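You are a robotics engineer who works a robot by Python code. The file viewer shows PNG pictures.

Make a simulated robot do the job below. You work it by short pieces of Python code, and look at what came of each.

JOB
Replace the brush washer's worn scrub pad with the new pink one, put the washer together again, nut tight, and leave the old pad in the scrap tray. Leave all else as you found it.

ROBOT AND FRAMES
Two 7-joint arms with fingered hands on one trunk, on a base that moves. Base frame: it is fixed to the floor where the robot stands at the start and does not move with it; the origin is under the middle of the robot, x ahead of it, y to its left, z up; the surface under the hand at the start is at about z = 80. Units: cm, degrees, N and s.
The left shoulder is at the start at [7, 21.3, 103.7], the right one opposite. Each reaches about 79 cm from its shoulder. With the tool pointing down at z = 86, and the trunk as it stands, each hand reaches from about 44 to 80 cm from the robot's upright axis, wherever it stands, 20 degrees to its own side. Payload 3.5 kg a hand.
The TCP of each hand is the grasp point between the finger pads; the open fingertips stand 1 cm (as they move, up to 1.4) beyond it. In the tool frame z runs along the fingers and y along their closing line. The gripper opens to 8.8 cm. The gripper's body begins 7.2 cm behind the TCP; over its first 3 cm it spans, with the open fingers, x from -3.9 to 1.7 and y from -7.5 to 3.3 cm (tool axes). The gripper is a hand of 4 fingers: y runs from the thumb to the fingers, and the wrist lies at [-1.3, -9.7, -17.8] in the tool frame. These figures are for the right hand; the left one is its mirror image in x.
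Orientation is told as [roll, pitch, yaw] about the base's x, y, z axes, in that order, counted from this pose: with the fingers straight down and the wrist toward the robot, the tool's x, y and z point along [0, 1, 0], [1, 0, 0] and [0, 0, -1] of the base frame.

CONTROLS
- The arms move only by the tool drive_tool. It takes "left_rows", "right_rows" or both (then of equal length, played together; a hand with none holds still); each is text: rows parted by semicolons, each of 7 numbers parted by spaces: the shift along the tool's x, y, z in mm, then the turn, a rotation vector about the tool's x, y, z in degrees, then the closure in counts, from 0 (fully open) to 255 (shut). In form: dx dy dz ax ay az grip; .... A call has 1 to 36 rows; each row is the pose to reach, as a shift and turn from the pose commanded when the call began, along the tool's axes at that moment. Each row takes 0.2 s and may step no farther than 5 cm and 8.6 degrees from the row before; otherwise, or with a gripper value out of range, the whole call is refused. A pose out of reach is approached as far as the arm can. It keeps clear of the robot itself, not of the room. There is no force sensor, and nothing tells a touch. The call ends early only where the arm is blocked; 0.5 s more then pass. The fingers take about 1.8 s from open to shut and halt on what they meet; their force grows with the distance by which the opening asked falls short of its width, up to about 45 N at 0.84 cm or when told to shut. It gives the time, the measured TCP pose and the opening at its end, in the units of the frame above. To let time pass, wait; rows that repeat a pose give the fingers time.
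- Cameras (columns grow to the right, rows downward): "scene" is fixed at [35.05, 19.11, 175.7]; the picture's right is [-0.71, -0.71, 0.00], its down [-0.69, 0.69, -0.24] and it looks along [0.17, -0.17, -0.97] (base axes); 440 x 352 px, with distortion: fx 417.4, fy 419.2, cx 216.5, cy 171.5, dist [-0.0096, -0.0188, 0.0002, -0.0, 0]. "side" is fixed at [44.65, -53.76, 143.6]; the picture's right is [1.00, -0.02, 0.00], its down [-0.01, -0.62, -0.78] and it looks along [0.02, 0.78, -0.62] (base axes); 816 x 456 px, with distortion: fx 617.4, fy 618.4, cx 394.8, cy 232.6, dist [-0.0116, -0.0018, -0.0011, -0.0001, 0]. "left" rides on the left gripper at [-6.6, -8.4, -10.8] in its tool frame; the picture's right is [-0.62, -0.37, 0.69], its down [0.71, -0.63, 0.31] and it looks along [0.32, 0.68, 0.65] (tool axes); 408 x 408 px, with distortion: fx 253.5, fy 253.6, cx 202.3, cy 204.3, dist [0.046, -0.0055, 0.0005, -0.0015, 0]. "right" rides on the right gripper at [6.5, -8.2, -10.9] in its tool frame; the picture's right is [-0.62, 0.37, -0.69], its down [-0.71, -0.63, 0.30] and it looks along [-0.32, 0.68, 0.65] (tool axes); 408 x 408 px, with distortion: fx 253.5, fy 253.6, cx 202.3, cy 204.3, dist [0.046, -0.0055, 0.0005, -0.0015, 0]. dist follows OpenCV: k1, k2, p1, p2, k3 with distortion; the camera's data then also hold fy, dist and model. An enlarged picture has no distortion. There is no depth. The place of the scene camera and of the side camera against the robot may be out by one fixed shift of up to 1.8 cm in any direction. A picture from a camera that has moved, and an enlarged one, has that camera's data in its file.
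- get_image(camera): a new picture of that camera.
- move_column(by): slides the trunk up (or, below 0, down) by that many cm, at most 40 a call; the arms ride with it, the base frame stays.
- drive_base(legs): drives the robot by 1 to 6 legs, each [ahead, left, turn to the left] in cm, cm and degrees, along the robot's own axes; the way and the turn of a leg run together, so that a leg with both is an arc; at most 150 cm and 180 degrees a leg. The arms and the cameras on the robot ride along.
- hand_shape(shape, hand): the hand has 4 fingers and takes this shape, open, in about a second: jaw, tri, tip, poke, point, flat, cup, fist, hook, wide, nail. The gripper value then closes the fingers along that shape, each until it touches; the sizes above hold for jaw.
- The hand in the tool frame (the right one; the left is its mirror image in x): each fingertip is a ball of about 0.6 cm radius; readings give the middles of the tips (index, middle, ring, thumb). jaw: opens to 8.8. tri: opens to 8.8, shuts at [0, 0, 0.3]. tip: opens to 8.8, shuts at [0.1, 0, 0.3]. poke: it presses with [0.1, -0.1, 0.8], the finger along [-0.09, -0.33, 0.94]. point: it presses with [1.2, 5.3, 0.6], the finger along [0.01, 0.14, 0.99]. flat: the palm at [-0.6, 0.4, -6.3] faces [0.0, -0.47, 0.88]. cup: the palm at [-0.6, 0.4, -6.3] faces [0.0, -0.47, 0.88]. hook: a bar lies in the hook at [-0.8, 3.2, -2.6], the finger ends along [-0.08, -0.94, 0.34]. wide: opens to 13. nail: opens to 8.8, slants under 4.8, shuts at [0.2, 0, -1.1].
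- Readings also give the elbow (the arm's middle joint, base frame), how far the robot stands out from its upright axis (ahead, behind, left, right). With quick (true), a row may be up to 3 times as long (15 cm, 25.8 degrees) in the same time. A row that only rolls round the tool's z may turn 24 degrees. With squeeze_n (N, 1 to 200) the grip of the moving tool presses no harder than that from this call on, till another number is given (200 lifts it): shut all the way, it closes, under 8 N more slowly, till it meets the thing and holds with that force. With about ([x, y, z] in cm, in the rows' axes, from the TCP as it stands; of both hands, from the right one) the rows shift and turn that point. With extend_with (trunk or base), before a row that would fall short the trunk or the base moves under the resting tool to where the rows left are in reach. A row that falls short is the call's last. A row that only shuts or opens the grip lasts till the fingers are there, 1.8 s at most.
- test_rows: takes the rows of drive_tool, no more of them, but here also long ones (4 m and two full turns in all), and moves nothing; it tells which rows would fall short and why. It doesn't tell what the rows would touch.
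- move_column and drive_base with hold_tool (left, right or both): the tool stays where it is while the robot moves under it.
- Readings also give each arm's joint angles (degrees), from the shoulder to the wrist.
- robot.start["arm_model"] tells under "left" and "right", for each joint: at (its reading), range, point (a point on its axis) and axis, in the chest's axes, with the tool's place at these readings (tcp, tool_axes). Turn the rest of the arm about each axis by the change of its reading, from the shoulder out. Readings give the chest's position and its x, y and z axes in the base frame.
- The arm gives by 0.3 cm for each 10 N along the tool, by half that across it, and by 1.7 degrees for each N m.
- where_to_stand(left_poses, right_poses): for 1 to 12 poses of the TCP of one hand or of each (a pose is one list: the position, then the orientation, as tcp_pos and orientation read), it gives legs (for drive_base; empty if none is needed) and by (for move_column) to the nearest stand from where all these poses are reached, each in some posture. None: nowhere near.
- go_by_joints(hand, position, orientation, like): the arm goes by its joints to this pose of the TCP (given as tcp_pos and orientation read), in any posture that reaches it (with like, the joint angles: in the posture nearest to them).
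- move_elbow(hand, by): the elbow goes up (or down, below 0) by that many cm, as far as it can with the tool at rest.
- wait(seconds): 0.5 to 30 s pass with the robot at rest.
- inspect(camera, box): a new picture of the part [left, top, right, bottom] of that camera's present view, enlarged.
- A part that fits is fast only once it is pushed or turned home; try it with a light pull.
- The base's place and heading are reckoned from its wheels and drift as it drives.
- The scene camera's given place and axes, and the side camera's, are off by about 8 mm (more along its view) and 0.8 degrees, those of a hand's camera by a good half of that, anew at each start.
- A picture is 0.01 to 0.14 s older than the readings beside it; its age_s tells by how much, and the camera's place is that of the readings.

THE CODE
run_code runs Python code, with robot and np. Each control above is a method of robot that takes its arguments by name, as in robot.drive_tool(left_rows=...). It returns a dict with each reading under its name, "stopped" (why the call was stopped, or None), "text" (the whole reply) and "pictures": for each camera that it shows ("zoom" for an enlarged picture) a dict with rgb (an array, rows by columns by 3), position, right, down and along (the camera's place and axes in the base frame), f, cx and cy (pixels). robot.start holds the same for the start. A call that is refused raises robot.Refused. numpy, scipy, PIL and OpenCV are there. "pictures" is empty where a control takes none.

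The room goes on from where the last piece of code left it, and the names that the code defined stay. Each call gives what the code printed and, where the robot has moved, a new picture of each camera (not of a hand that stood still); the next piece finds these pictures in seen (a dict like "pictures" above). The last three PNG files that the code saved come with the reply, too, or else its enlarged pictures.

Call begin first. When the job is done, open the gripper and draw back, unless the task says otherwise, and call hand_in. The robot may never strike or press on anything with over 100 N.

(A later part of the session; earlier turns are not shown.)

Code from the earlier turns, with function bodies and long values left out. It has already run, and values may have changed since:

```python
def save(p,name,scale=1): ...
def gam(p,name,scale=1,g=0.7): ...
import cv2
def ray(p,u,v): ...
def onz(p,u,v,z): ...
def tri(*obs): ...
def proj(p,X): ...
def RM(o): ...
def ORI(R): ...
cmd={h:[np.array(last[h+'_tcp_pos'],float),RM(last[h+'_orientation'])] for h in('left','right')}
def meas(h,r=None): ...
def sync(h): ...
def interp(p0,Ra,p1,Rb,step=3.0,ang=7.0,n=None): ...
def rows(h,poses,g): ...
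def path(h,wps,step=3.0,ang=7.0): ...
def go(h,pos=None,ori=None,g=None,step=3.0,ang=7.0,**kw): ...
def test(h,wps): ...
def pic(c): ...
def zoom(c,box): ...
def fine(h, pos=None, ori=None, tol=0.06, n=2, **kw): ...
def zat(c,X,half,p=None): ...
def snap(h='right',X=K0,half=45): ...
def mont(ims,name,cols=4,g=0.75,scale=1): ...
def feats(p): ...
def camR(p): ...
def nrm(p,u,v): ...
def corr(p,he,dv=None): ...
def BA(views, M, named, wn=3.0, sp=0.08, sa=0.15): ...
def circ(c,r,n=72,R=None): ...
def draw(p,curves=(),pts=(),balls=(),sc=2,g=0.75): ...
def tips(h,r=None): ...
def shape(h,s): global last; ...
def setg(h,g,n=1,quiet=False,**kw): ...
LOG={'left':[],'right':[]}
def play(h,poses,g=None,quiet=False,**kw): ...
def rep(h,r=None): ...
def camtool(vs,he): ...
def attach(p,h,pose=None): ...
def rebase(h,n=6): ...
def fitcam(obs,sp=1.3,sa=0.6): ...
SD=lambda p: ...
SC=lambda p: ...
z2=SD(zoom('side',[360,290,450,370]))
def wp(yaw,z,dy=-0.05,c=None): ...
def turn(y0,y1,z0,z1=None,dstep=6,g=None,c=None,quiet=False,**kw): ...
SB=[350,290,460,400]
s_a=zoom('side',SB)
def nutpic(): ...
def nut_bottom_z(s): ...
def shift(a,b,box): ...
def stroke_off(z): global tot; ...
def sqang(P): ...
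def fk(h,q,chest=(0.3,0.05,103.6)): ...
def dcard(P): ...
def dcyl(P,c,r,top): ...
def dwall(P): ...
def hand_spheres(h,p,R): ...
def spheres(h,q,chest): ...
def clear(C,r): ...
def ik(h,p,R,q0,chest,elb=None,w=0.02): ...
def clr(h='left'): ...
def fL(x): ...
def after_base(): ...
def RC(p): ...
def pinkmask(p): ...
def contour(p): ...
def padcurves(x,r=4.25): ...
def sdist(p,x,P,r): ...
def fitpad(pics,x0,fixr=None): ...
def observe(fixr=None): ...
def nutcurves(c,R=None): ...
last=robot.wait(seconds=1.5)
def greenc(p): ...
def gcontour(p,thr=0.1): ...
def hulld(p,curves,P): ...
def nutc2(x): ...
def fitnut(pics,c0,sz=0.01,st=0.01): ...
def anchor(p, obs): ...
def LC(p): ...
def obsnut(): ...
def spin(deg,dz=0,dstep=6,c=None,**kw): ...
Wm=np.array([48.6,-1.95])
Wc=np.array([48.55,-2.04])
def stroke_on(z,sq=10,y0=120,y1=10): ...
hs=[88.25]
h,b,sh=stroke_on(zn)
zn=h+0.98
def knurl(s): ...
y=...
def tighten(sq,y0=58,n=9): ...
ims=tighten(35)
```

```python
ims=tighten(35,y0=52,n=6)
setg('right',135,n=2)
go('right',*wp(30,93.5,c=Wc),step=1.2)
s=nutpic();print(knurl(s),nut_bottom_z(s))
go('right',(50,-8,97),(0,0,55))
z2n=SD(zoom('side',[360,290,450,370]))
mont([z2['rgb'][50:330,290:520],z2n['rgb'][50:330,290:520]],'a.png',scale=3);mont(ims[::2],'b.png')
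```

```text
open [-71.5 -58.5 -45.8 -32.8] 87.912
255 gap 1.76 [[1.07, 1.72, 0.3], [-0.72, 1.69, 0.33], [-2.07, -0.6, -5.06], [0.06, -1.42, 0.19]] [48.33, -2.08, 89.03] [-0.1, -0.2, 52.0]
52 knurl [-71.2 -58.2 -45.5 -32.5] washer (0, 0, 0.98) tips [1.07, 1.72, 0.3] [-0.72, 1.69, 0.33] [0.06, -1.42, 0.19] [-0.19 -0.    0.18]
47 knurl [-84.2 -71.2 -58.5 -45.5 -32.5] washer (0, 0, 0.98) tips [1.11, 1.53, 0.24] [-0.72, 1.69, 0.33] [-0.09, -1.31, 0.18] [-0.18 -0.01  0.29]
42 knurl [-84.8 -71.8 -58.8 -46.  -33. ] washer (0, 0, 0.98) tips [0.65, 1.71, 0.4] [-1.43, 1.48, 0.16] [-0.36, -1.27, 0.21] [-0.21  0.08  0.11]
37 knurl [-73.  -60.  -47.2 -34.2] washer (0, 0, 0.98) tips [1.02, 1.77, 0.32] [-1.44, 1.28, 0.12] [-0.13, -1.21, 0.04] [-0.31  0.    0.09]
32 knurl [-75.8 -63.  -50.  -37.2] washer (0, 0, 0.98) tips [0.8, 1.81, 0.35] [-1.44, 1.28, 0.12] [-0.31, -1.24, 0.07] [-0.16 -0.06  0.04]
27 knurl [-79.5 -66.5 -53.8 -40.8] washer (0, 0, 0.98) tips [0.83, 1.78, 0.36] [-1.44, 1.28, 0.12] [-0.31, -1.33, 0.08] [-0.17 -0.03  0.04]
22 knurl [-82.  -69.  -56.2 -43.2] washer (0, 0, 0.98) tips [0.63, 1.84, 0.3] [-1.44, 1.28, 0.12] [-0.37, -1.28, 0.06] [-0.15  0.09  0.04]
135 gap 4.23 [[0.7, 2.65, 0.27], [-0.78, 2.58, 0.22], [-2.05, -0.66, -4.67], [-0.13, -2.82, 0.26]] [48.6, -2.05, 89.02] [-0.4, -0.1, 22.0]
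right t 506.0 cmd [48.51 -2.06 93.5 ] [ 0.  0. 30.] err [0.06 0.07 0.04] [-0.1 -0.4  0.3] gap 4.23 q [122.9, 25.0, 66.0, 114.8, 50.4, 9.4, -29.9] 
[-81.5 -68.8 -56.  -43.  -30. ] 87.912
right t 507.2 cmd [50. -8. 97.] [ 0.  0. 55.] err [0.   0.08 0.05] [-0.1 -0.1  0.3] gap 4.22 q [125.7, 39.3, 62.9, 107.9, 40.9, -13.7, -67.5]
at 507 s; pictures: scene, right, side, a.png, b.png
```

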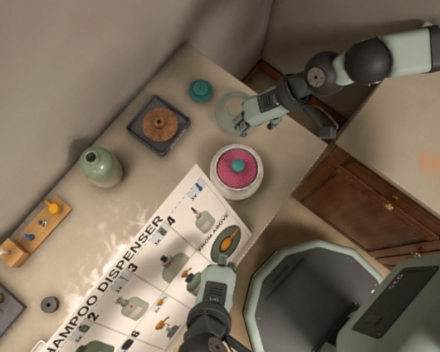

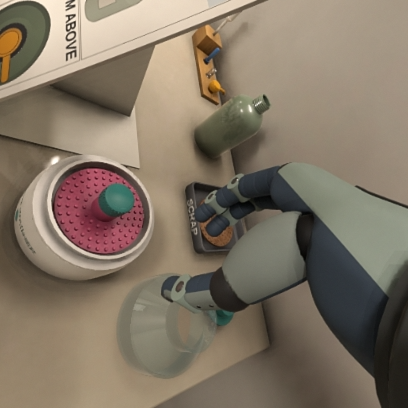

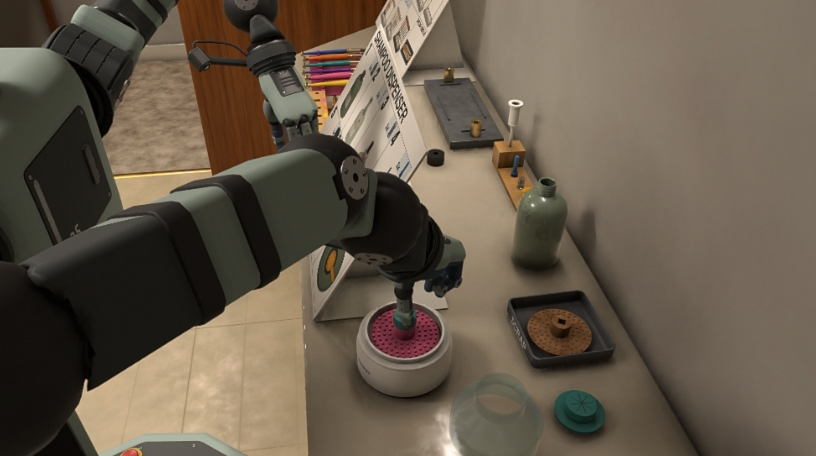

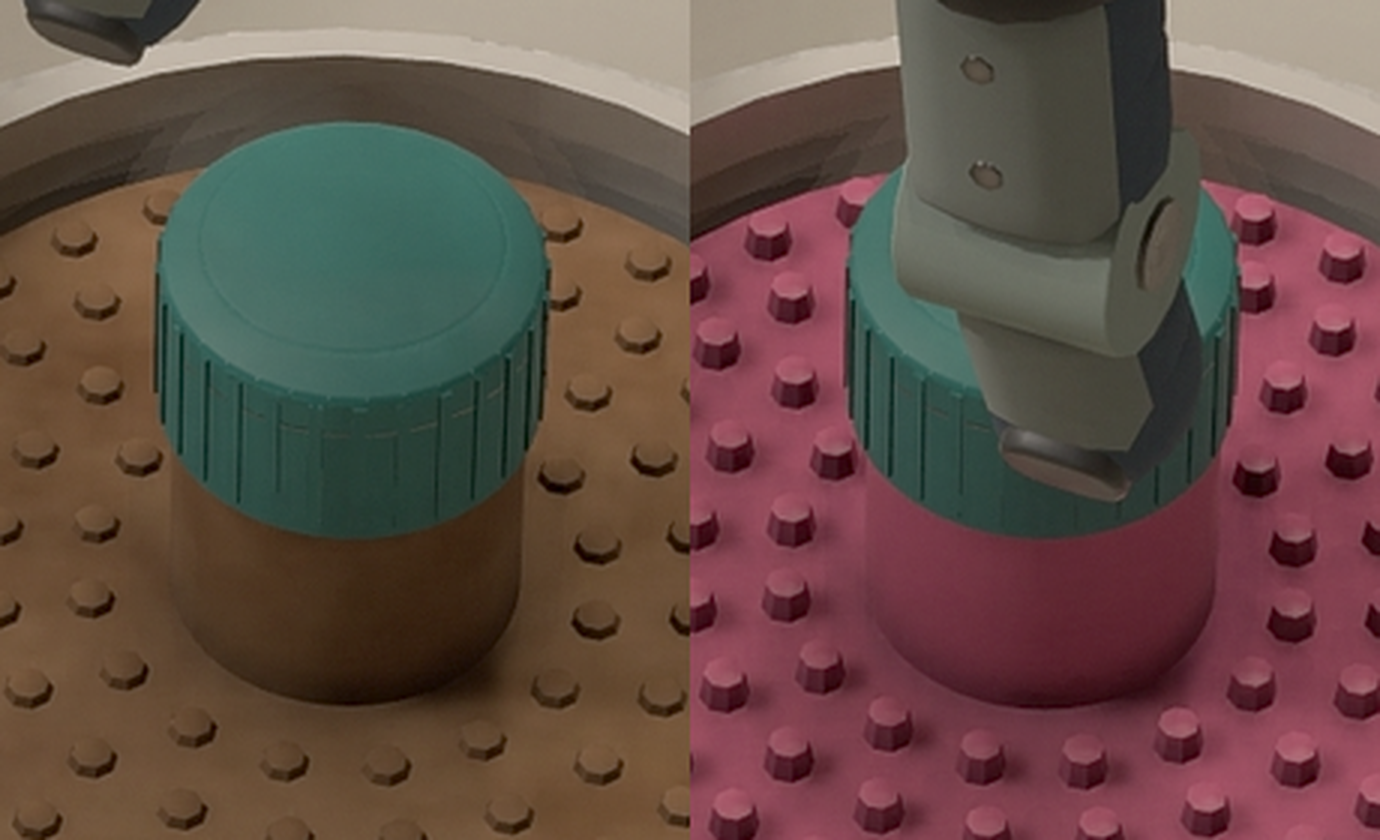

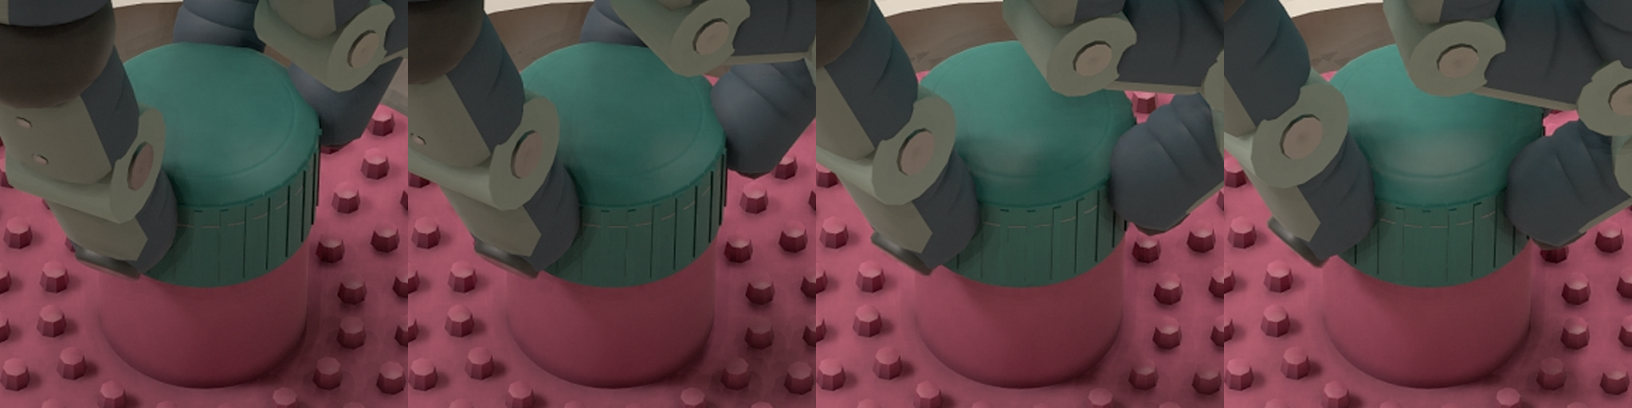

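```python
DC=np.array([58.95,-12.45])
go('right',(*DC,93),(0,0,55),g=20)
def domec(c,R=None):
    c=np.array(c,float);n=np.array([0,0,1.]) if R is None else R[:,2]
    return [circ(c,5.3,90,R),circ(c+7.45*n,2.9,60,R),circ(c+3.2*n,5.3,90,R),circ(c+5.45*n,2.9,60,R)]
def enh(p,lo=1,hi=99):
    q=dict(p);a=p['rgb'].astype(float);l=np.percentile(a,lo);h=np.percentile(a,hi);q['rgb']=(np.clip((a-l)/(h-l),0,1)*255).astype(np.uint8);return q
zd=attach(zoom('right',[40,175,240,375]),'right')
mont([draw(enh(zd),domec([*DC,80]),sc=2,g=1),draw(enh(zd),sc=2,g=1)],'a.png',g=1)
z2n=SD(zoom('side',[360,290,450,370]))
mont([z2['rgb'][50:330,290:520],z2n['rgb'][50:330,290:520]],'b.png',scale=3)
```

```text
right t 508.6 cmd [ 58.95 -12.45  93.  ] [ 0.  0. 55.] err [ 0.03 -0.21  0.26] [-0.1 -0.2  0.2] gap 7.98 q [116.8, 34.4, 57.6, 83.5, 35.4, -23.7, -82.2]
at 509 s; pictures: scene, right, side, a.png, b.png
```

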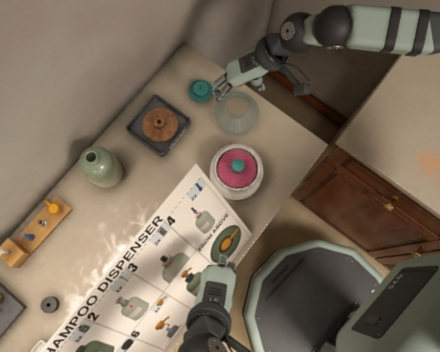

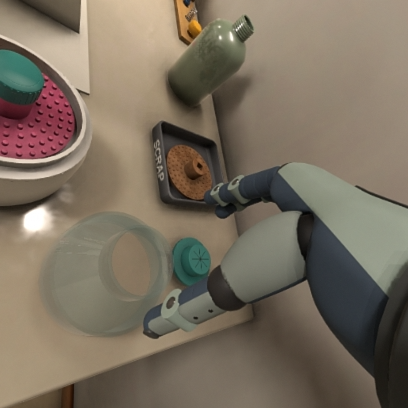

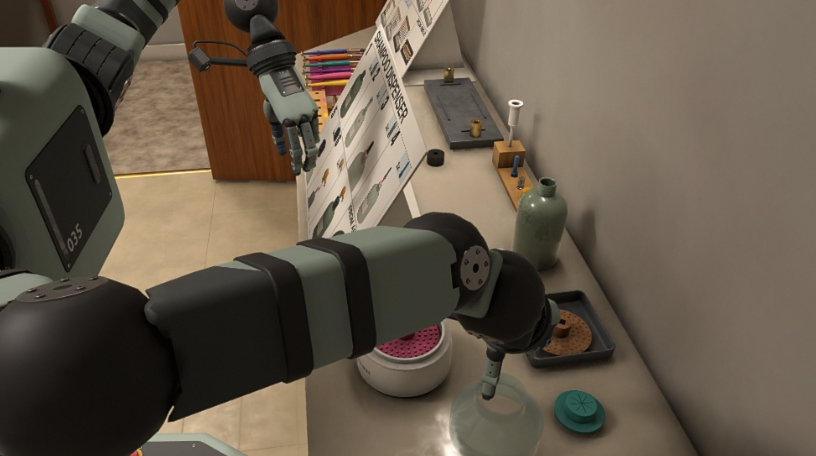

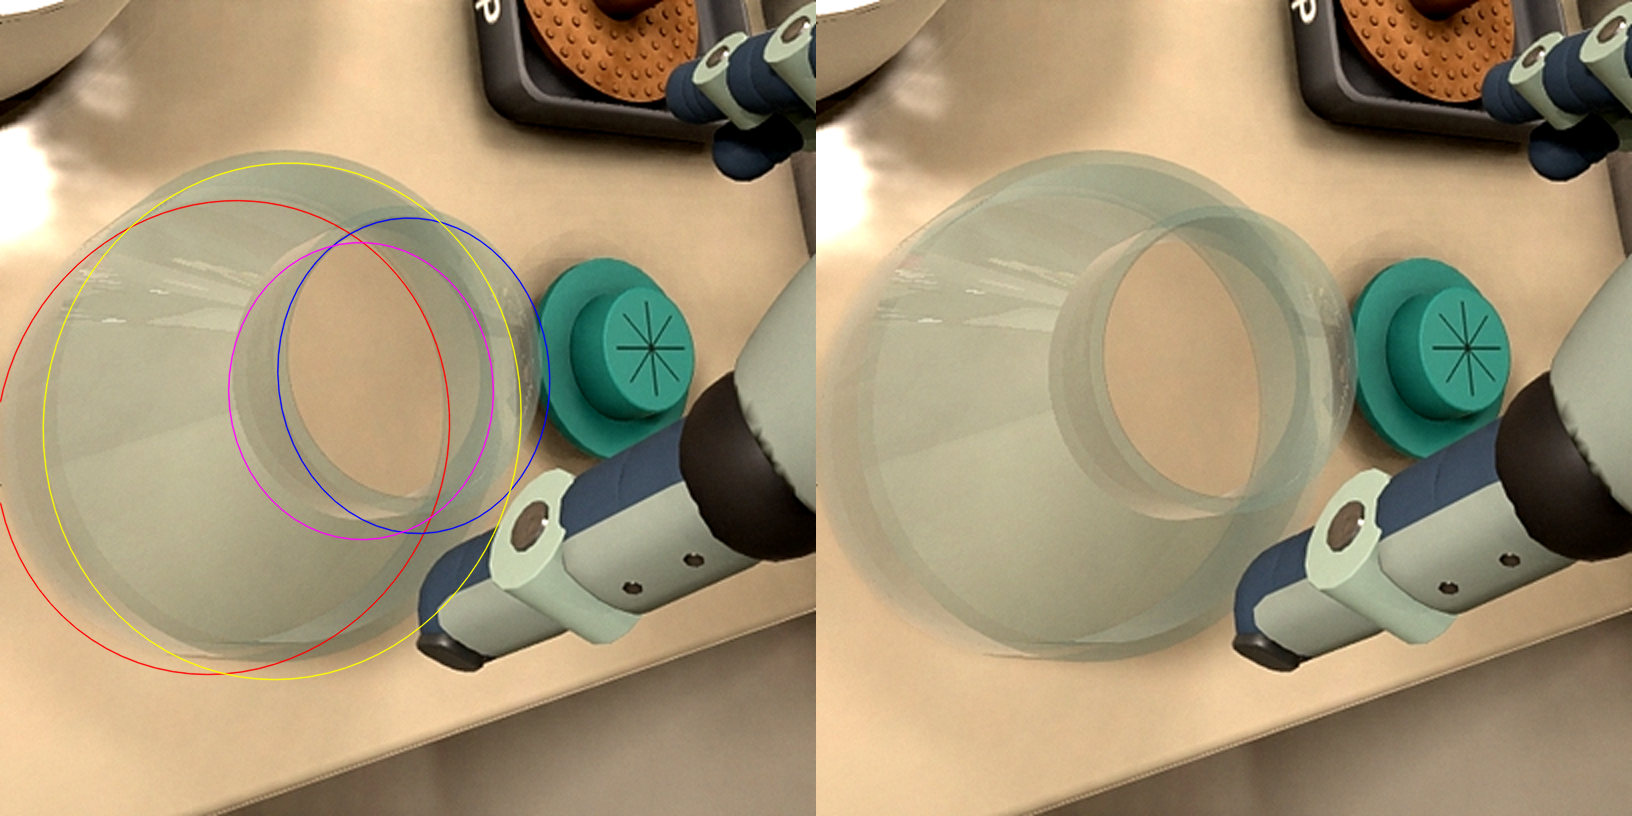

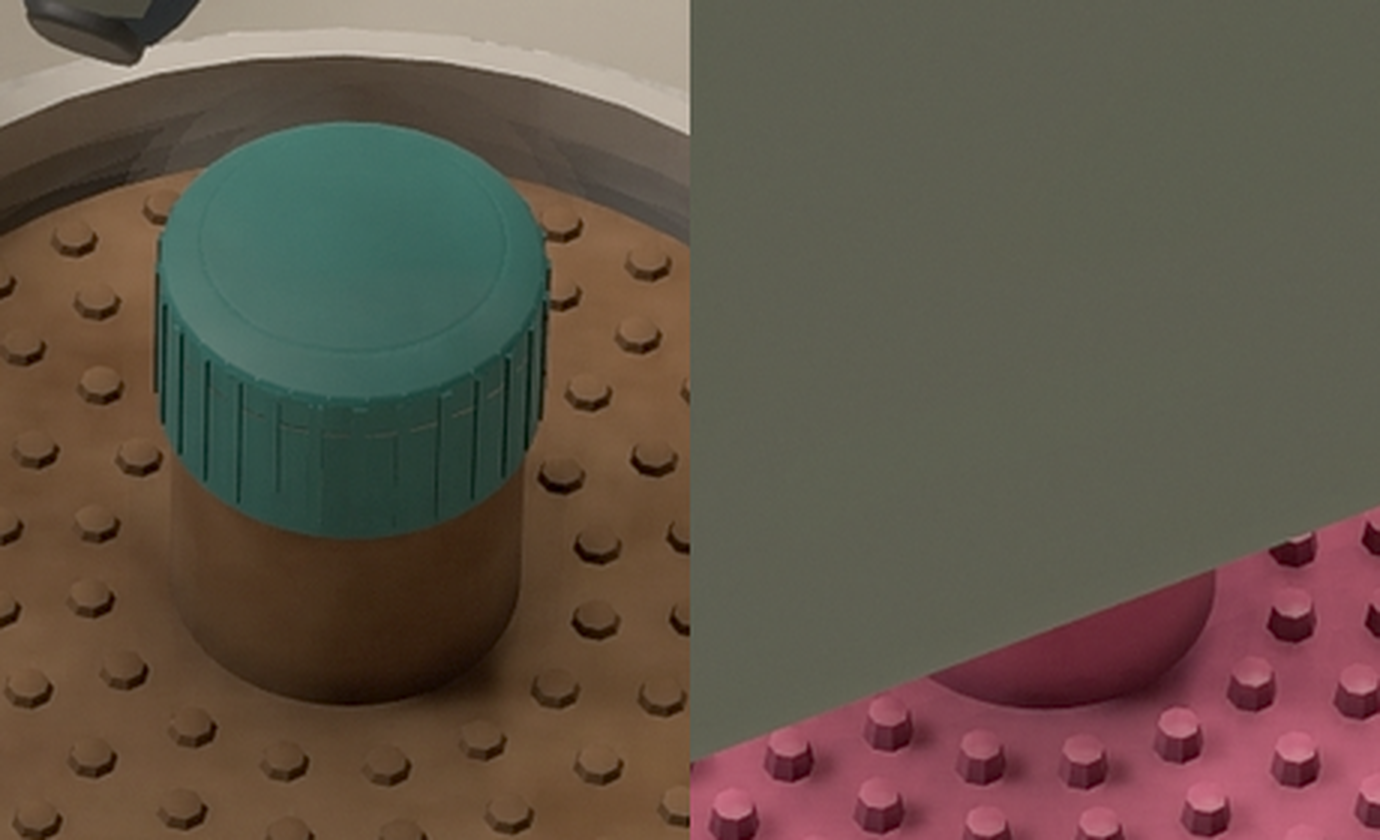

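```python
X=onz(zd,408/2,359/2,87.2);print(X)
DC=X[:2]
go('right',*wp(55,86.7,dy=-0.1,c=DC),step=1.3)
DB=[55,160,255,360]
za=attach(zoom('right',DB),'right')
setg('right',255,squeeze_n=10)
zb=attach(zoom('right',DB),'right')
go('right',cmd['right'][0]+[0,0,2],step=0.5);print(last['right_fingertips'])
zc=attach(zoom('right',DB),'right')
mont([draw(enh(za),domec([*DC,79.8]),sc=2,g=1),draw(enh(zb),domec([*DC,79.8]),sc=2,g=1),draw(enh(zc),domec([*DC,81.8]),sc=2,g=1)],'a.png',g=1,scale=0.7)
```

```text
[ 58.71 -12.28  87.2 ]
right t 510.1 cmd [ 58.65 -12.36  86.7 ] [ 0.  0. 55.] err [ 0.19 -0.1   0.02] [-0.1 -0.2  0.2] gap 7.98 q [108.6, 34.7, 57.1, 83.9, 30.5, -17.6, -84.8] 
255 gap 5.19 [[0.68, 3.31, 0.27], [-0.83, 3.3, 0.3], [-2.08, -0.6, -4.73], [-0.02, -3.26, 0.17]] [58.89, -12.5, 86.74] [-0.2, -0.1, 55.2]
right t 512.8 cmd [ 58.65 -12.36  88.7 ] [ 0.  0. 55.] err [0.18 0.02 0.19] [-0.  -0.2  0.2] gap 5.19 q [111.4, 34.9, 57.2, 84.6, 32.1, -19.0, -83.6] 
[[0.68, 3.31, 0.27], [-0.83, 3.3, 0.3], [-2.07, -0.49, -5.44], [-0.01, -3.21, 0.32]]
at 513 s; pictures: scene, right, side, a.png
```

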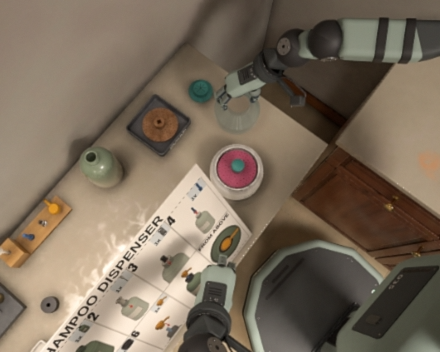

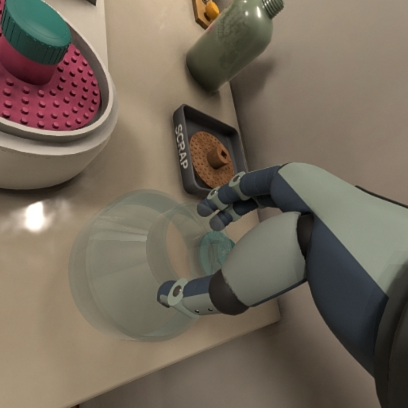

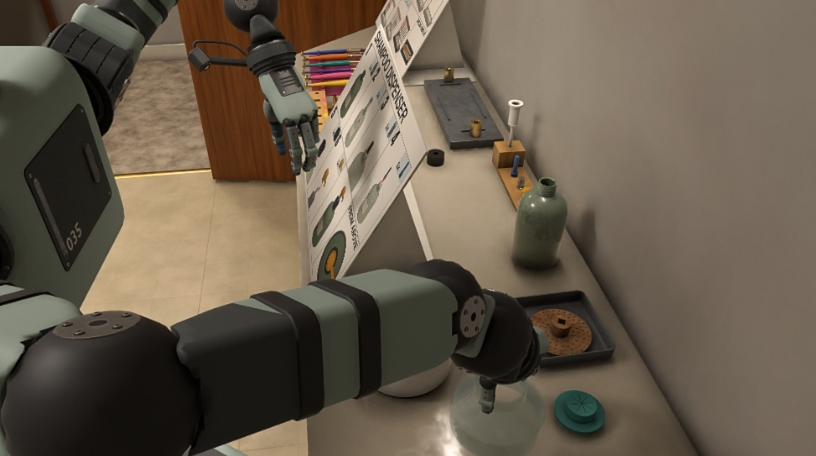

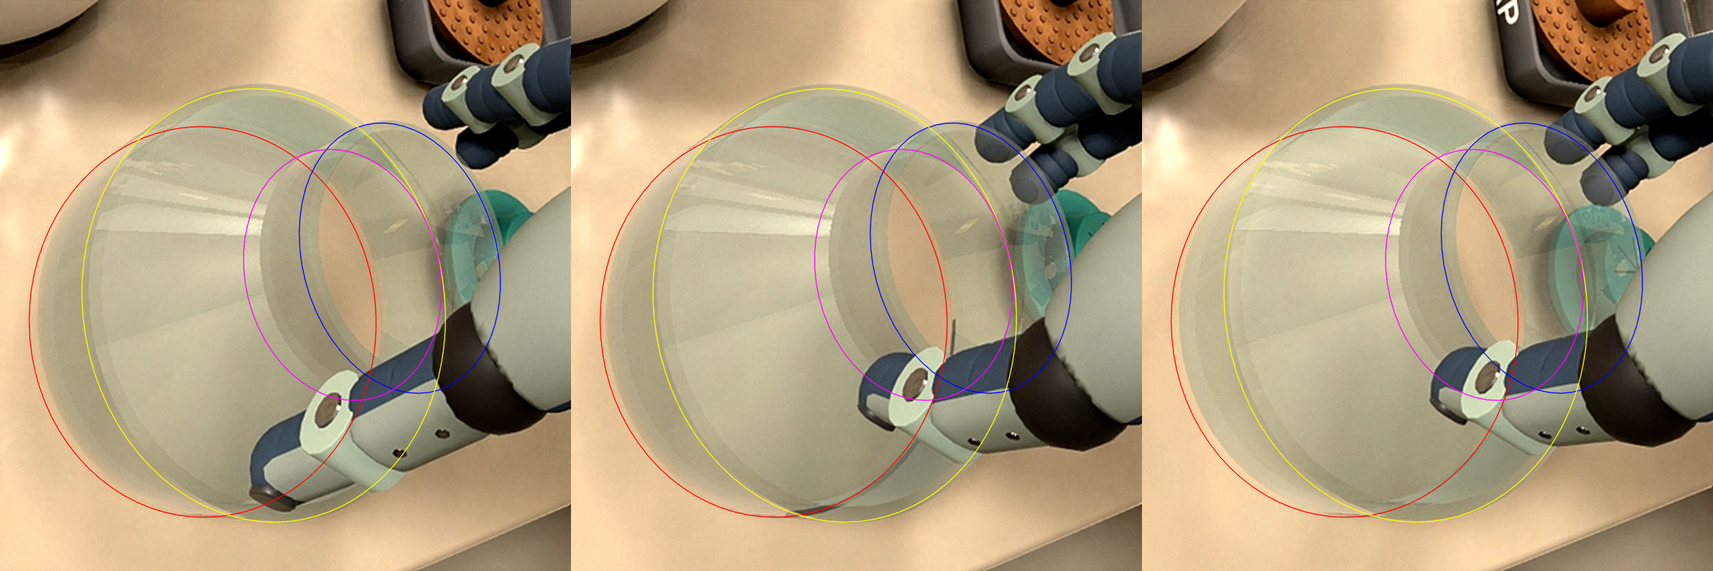

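```python
go('right',cmd['right'][0]+[0,0,9.8],step=1.6)
go('right',*wp(55,98.5,dy=-0.08,c=Wc),step=2)
go('right',*wp(55,93.8,dy=-0.08,c=Wc),step=1)
LO2=[165,105,265,205];SB3=[350,285,460,385]
def domeobs(c,R=None):
    s=SD(zoom('side',SB3));l=LC(zoom('left',LO2));r=attach(zoom('right',[45,170,245,370]),'right')
    cs=domec(c,R)+[circ([*Wm,86.55],4.92,90)]
    mont([draw(enh(s),cs,sc=3,g=1)[:,460:1990]],'a.png',g=1);mont([draw(enh(l),cs,sc=2,g=1),draw(enh(r),cs,sc=2,g=1)],'b.png',g=1)
    return s,l,r
s_,l_,r_=domeobs([*Wm,87.1])
```

```text
right t 514.6 cmd [ 58.65 -12.36  98.5 ] [ 0.  0. 55.] err [-0.18  0.09  0.24] [-0.  -0.2  0.2] gap 5.19 q [122.3, 33.8, 59.9, 82.6, 40.8, -28.0, -81.0] 
right t 516.8 cmd [48.5  -2.11 98.5 ] [ 0.  0. 55.] err [-0.09  0.03  0.43] [ 0.  -0.1  0.2] gap 5.19 q [125.7, 31.5, 68.4, 108.6, 43.3, -11.0, -58.5] 
right t 518.1 cmd [48.5  -2.11 93.8 ] [ 0.  0. 55.] err [-0.06 -0.06  0.34] [-0.  -0.2  0.1] gap 5.19 q [120.6, 31.4, 65.1, 110.2, 39.2, -4.7, -60.5]
at 518 s; pictures: scene, right, side, a.png, b.png
```

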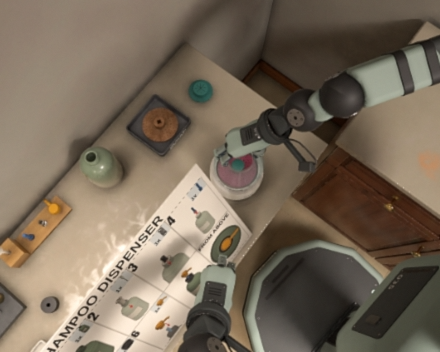

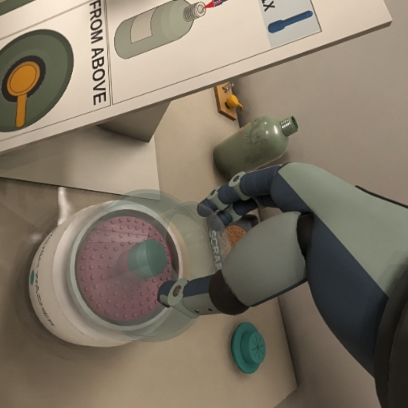

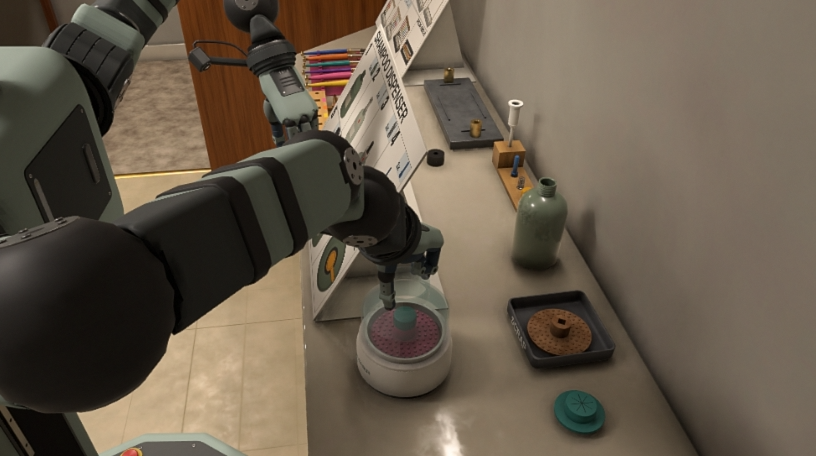

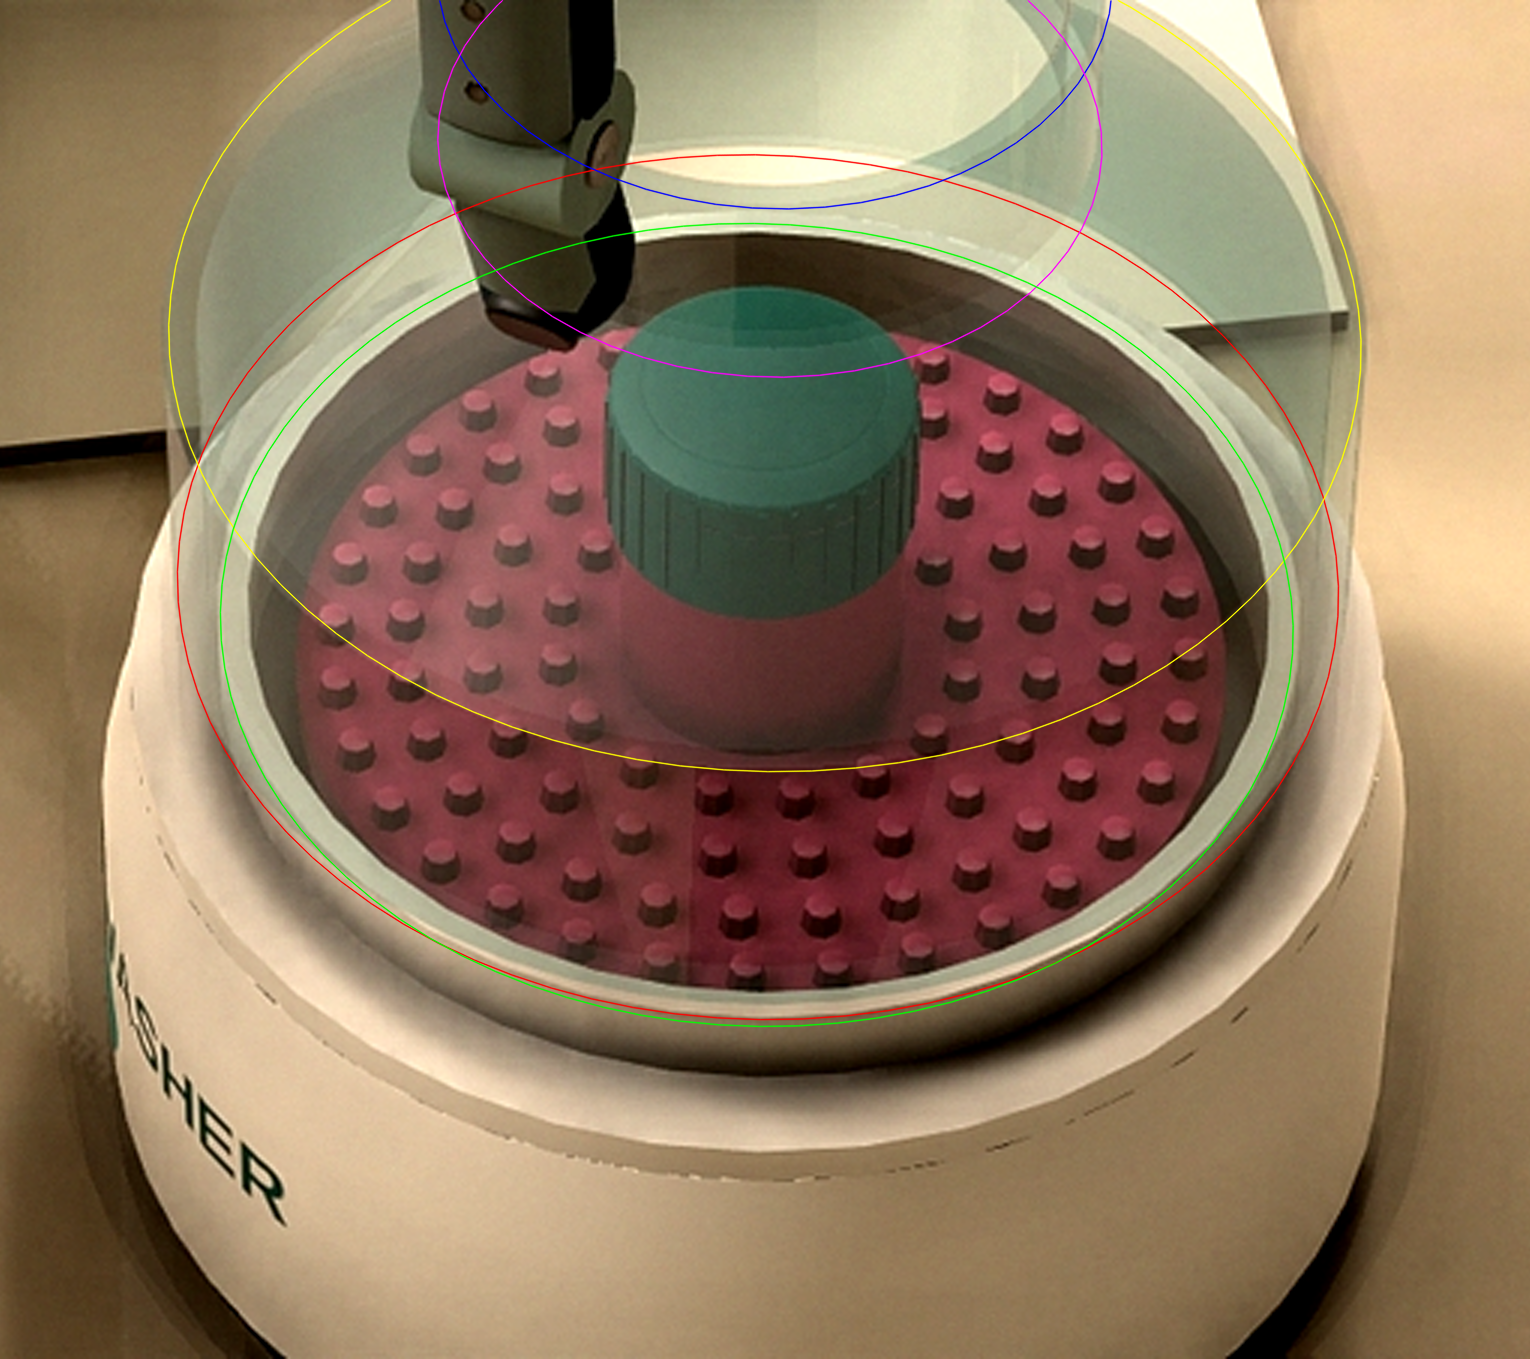

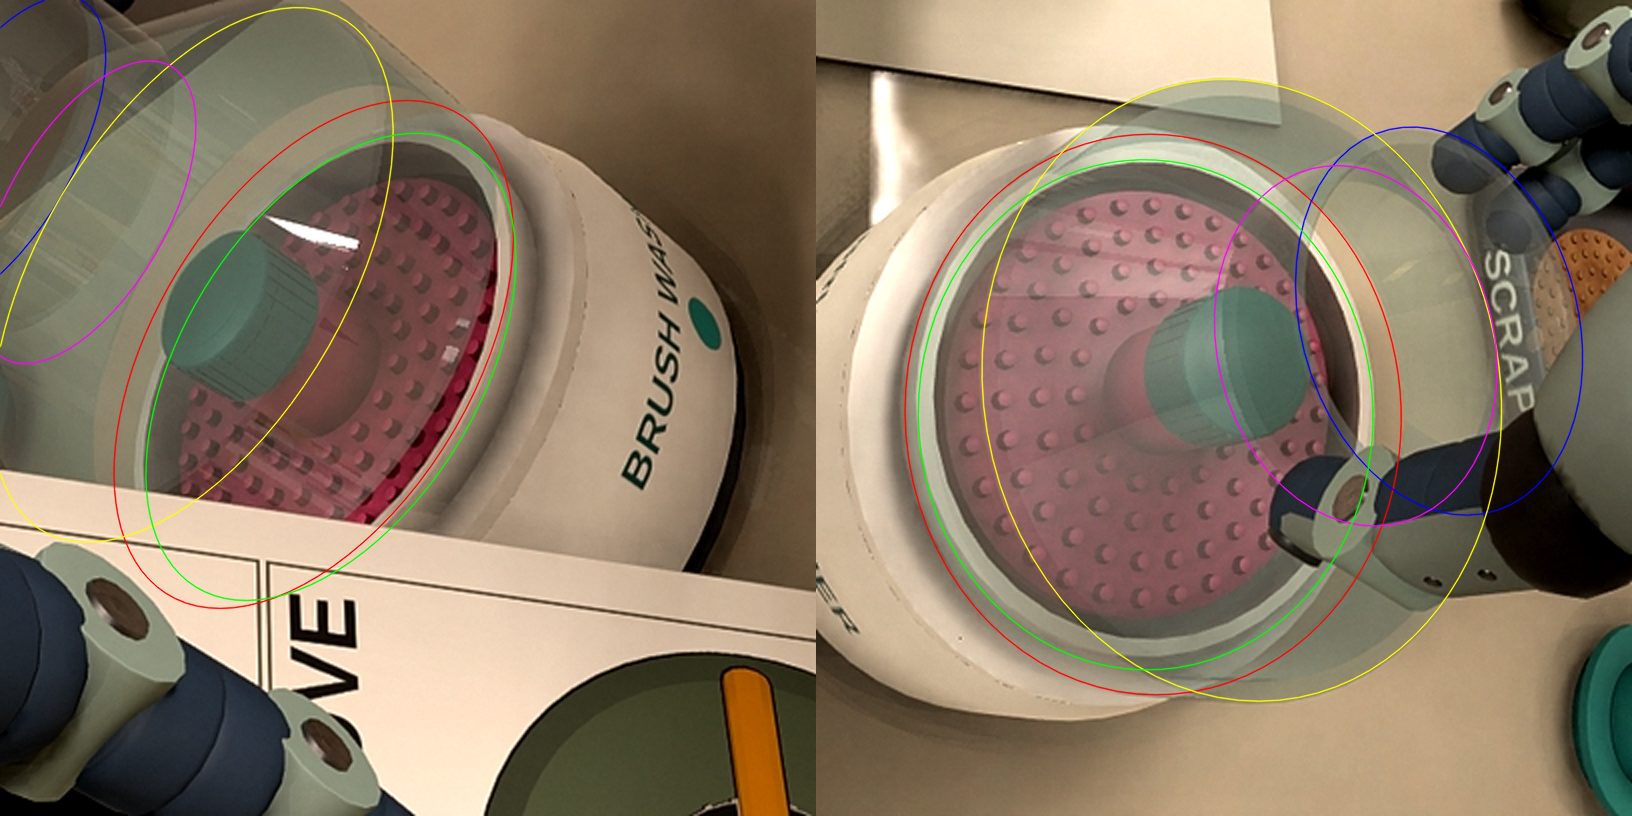

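```python
go('right',cmd['right'][0]+[0,0.08,-0.65],step=0.3)
s_=SD(zoom('side',SB3));l_=LC(zoom('left',LO2));r_=attach(zoom('right',[60,185,220,345]),'right')
mont([draw(enh(s_),sc=3,g=1)[:,460:1990]],'a.png',g=1);mont([draw(enh(l_),sc=2,g=1),draw(enh(r_),sc=2,g=1)],'b.png',g=1)
```

```text
right t 518.9 cmd [48.5  -2.03 93.15] [ 0.  0. 55.] err [-0.12 -0.1   0.04] [-0.1 -0.2  0.3] gap 5.19 q [119.8, 31.2, 64.6, 110.4, 38.6, -3.7, -60.8]
at 519 s; pictures: scene, right, side, a.png, b.png
```

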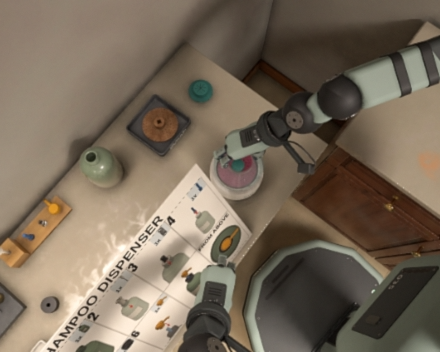

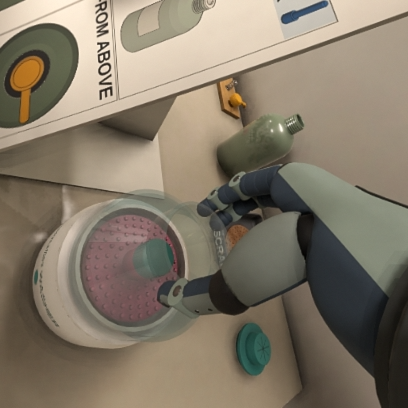

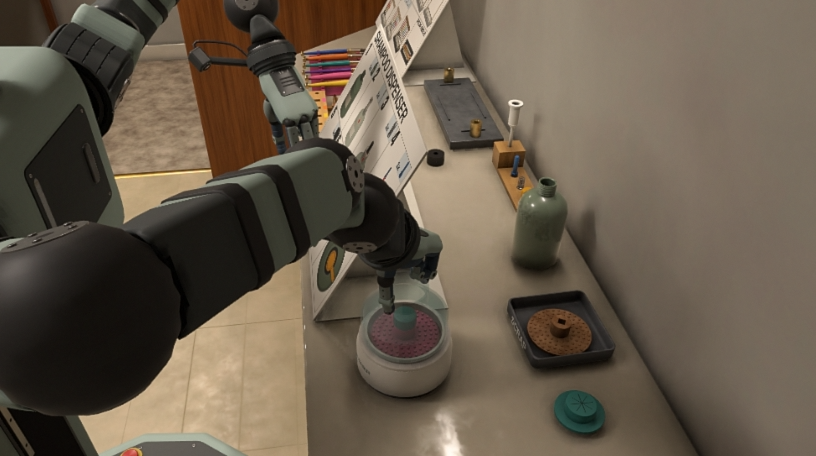

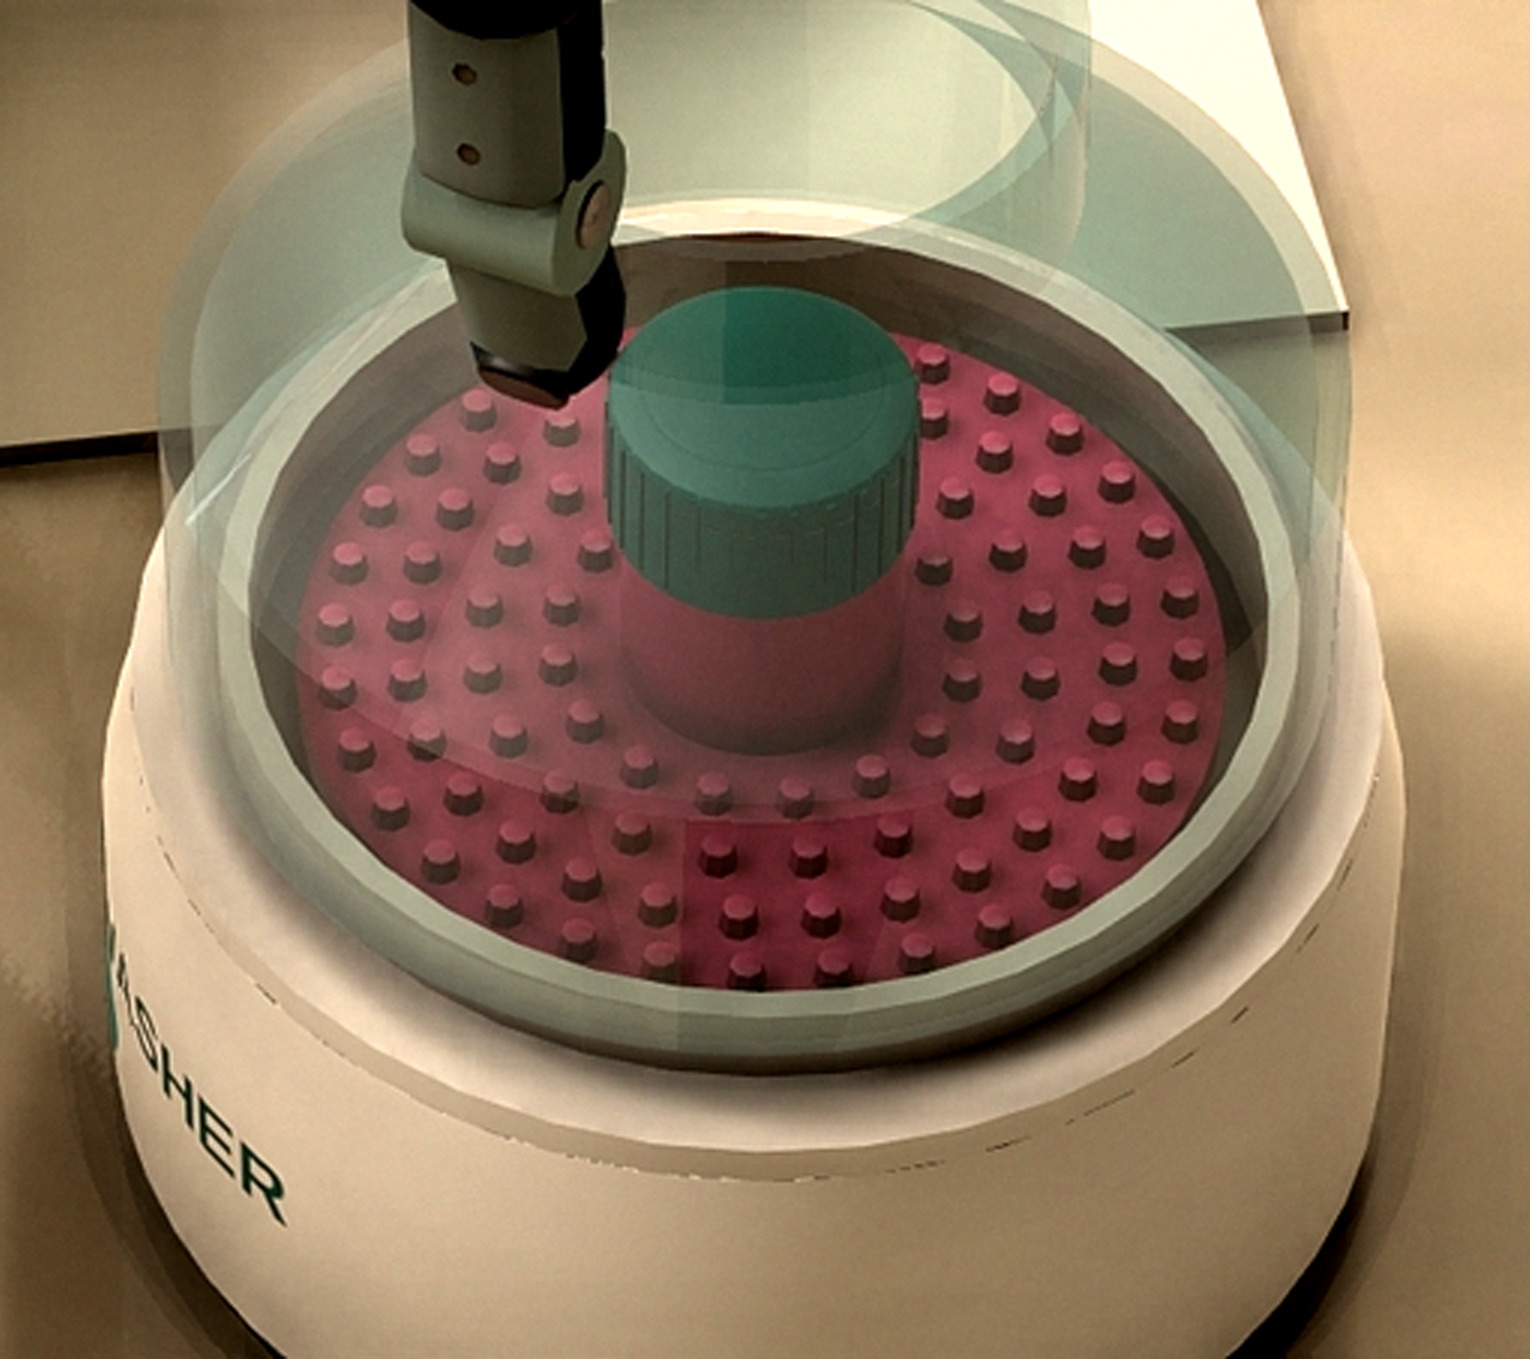

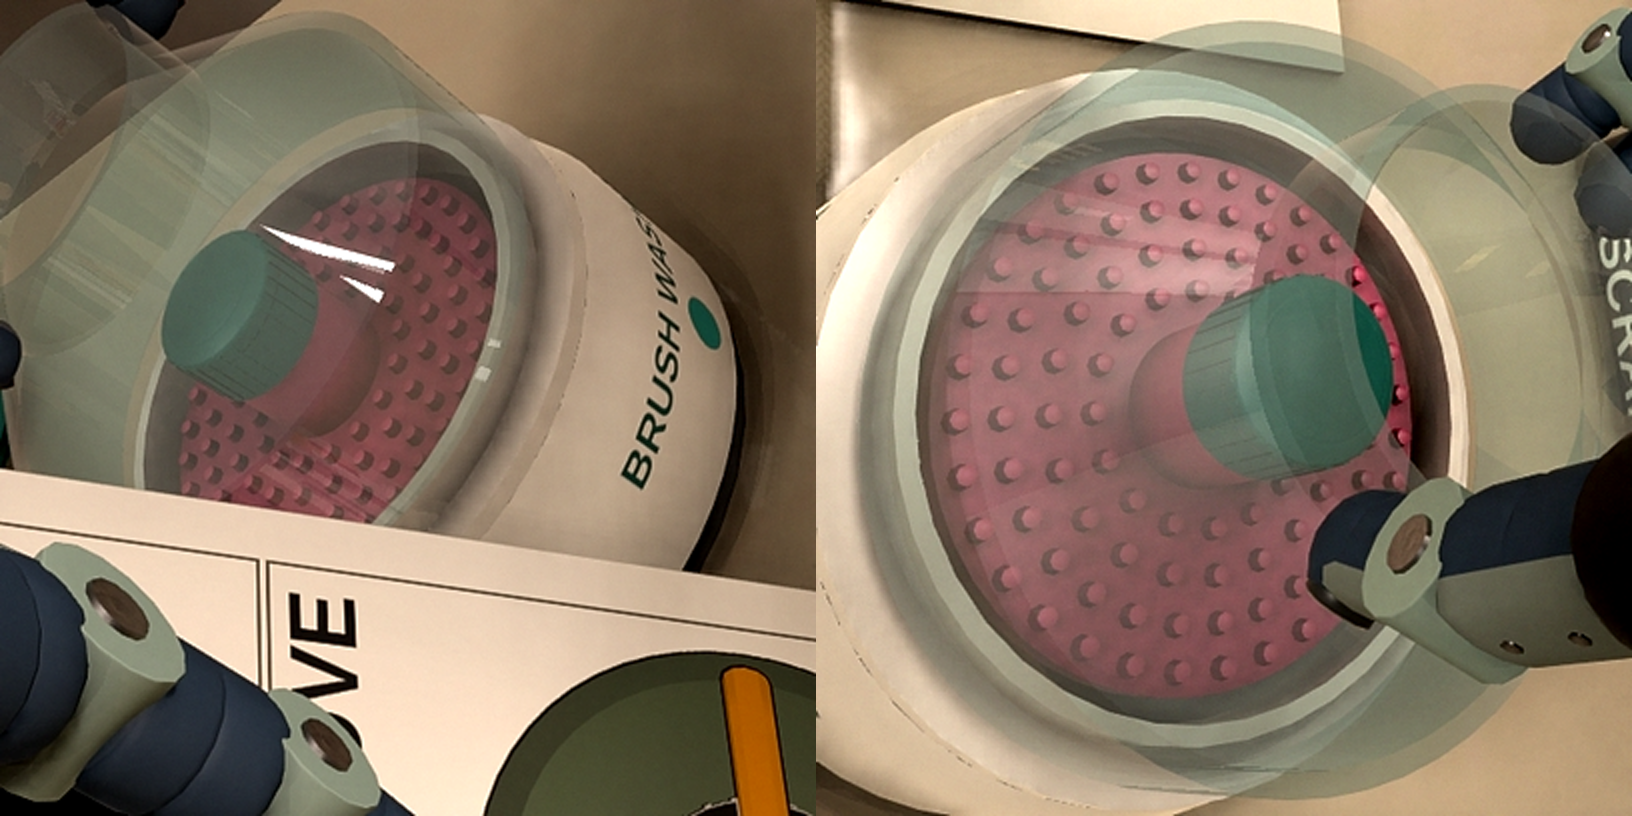

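```python
go('right',cmd['right'][0]+[0.05,0.06,-0.5],step=0.17)
a=zoom('right',DB);print(last['right_fingertips'])
go('right',cmd['right'][0]+[0,0,-0.55],step=0.18)
b=zoom('right',DB);print(last['right_fingertips'])
s_=SD(zoom('side',SB3))
mont([draw(enh(s_),domec([*Wm,85.55]),sc=3,g=1)[:,460:1990]],'a.png',g=1);mont([draw(enh(q),sc=1,g=1) for q in (zc,a,b)],'b.png',g=1,scale=1.3)
```

```text
right t 520.0 cmd [48.55 -1.97 92.65] [ 0.  0. 55.] err [-0.11 -0.03 -0.06] [-0.1 -0.3  0.2] gap 5.13 q [119.1, 31.0, 64.2, 110.3, 38.1, -2.9, -61.0] 
[[0.68, 3.31, 0.27], [-0.83, 3.3, 0.3], [-2.11, -0.41, -5.51], [-0.01, -3.21, 0.32]]
right t 520.9 cmd [48.55 -1.97 92.1 ] [ 0.  0. 55.] err [-0.2   0.07  0.17] [-0.  -0.2  0.3] gap 5.13 q [118.6, 30.9, 63.9, 110.2, 37.6, -2.5, -61.4] 
[[0.68, 3.31, 0.27], [-0.83, 3.3, 0.3], [-2.11, -0.41, -5.51], [-0.04, -3.12, 0.25]]
at 521 s; pictures: scene, right, side, a.png, b.png
```

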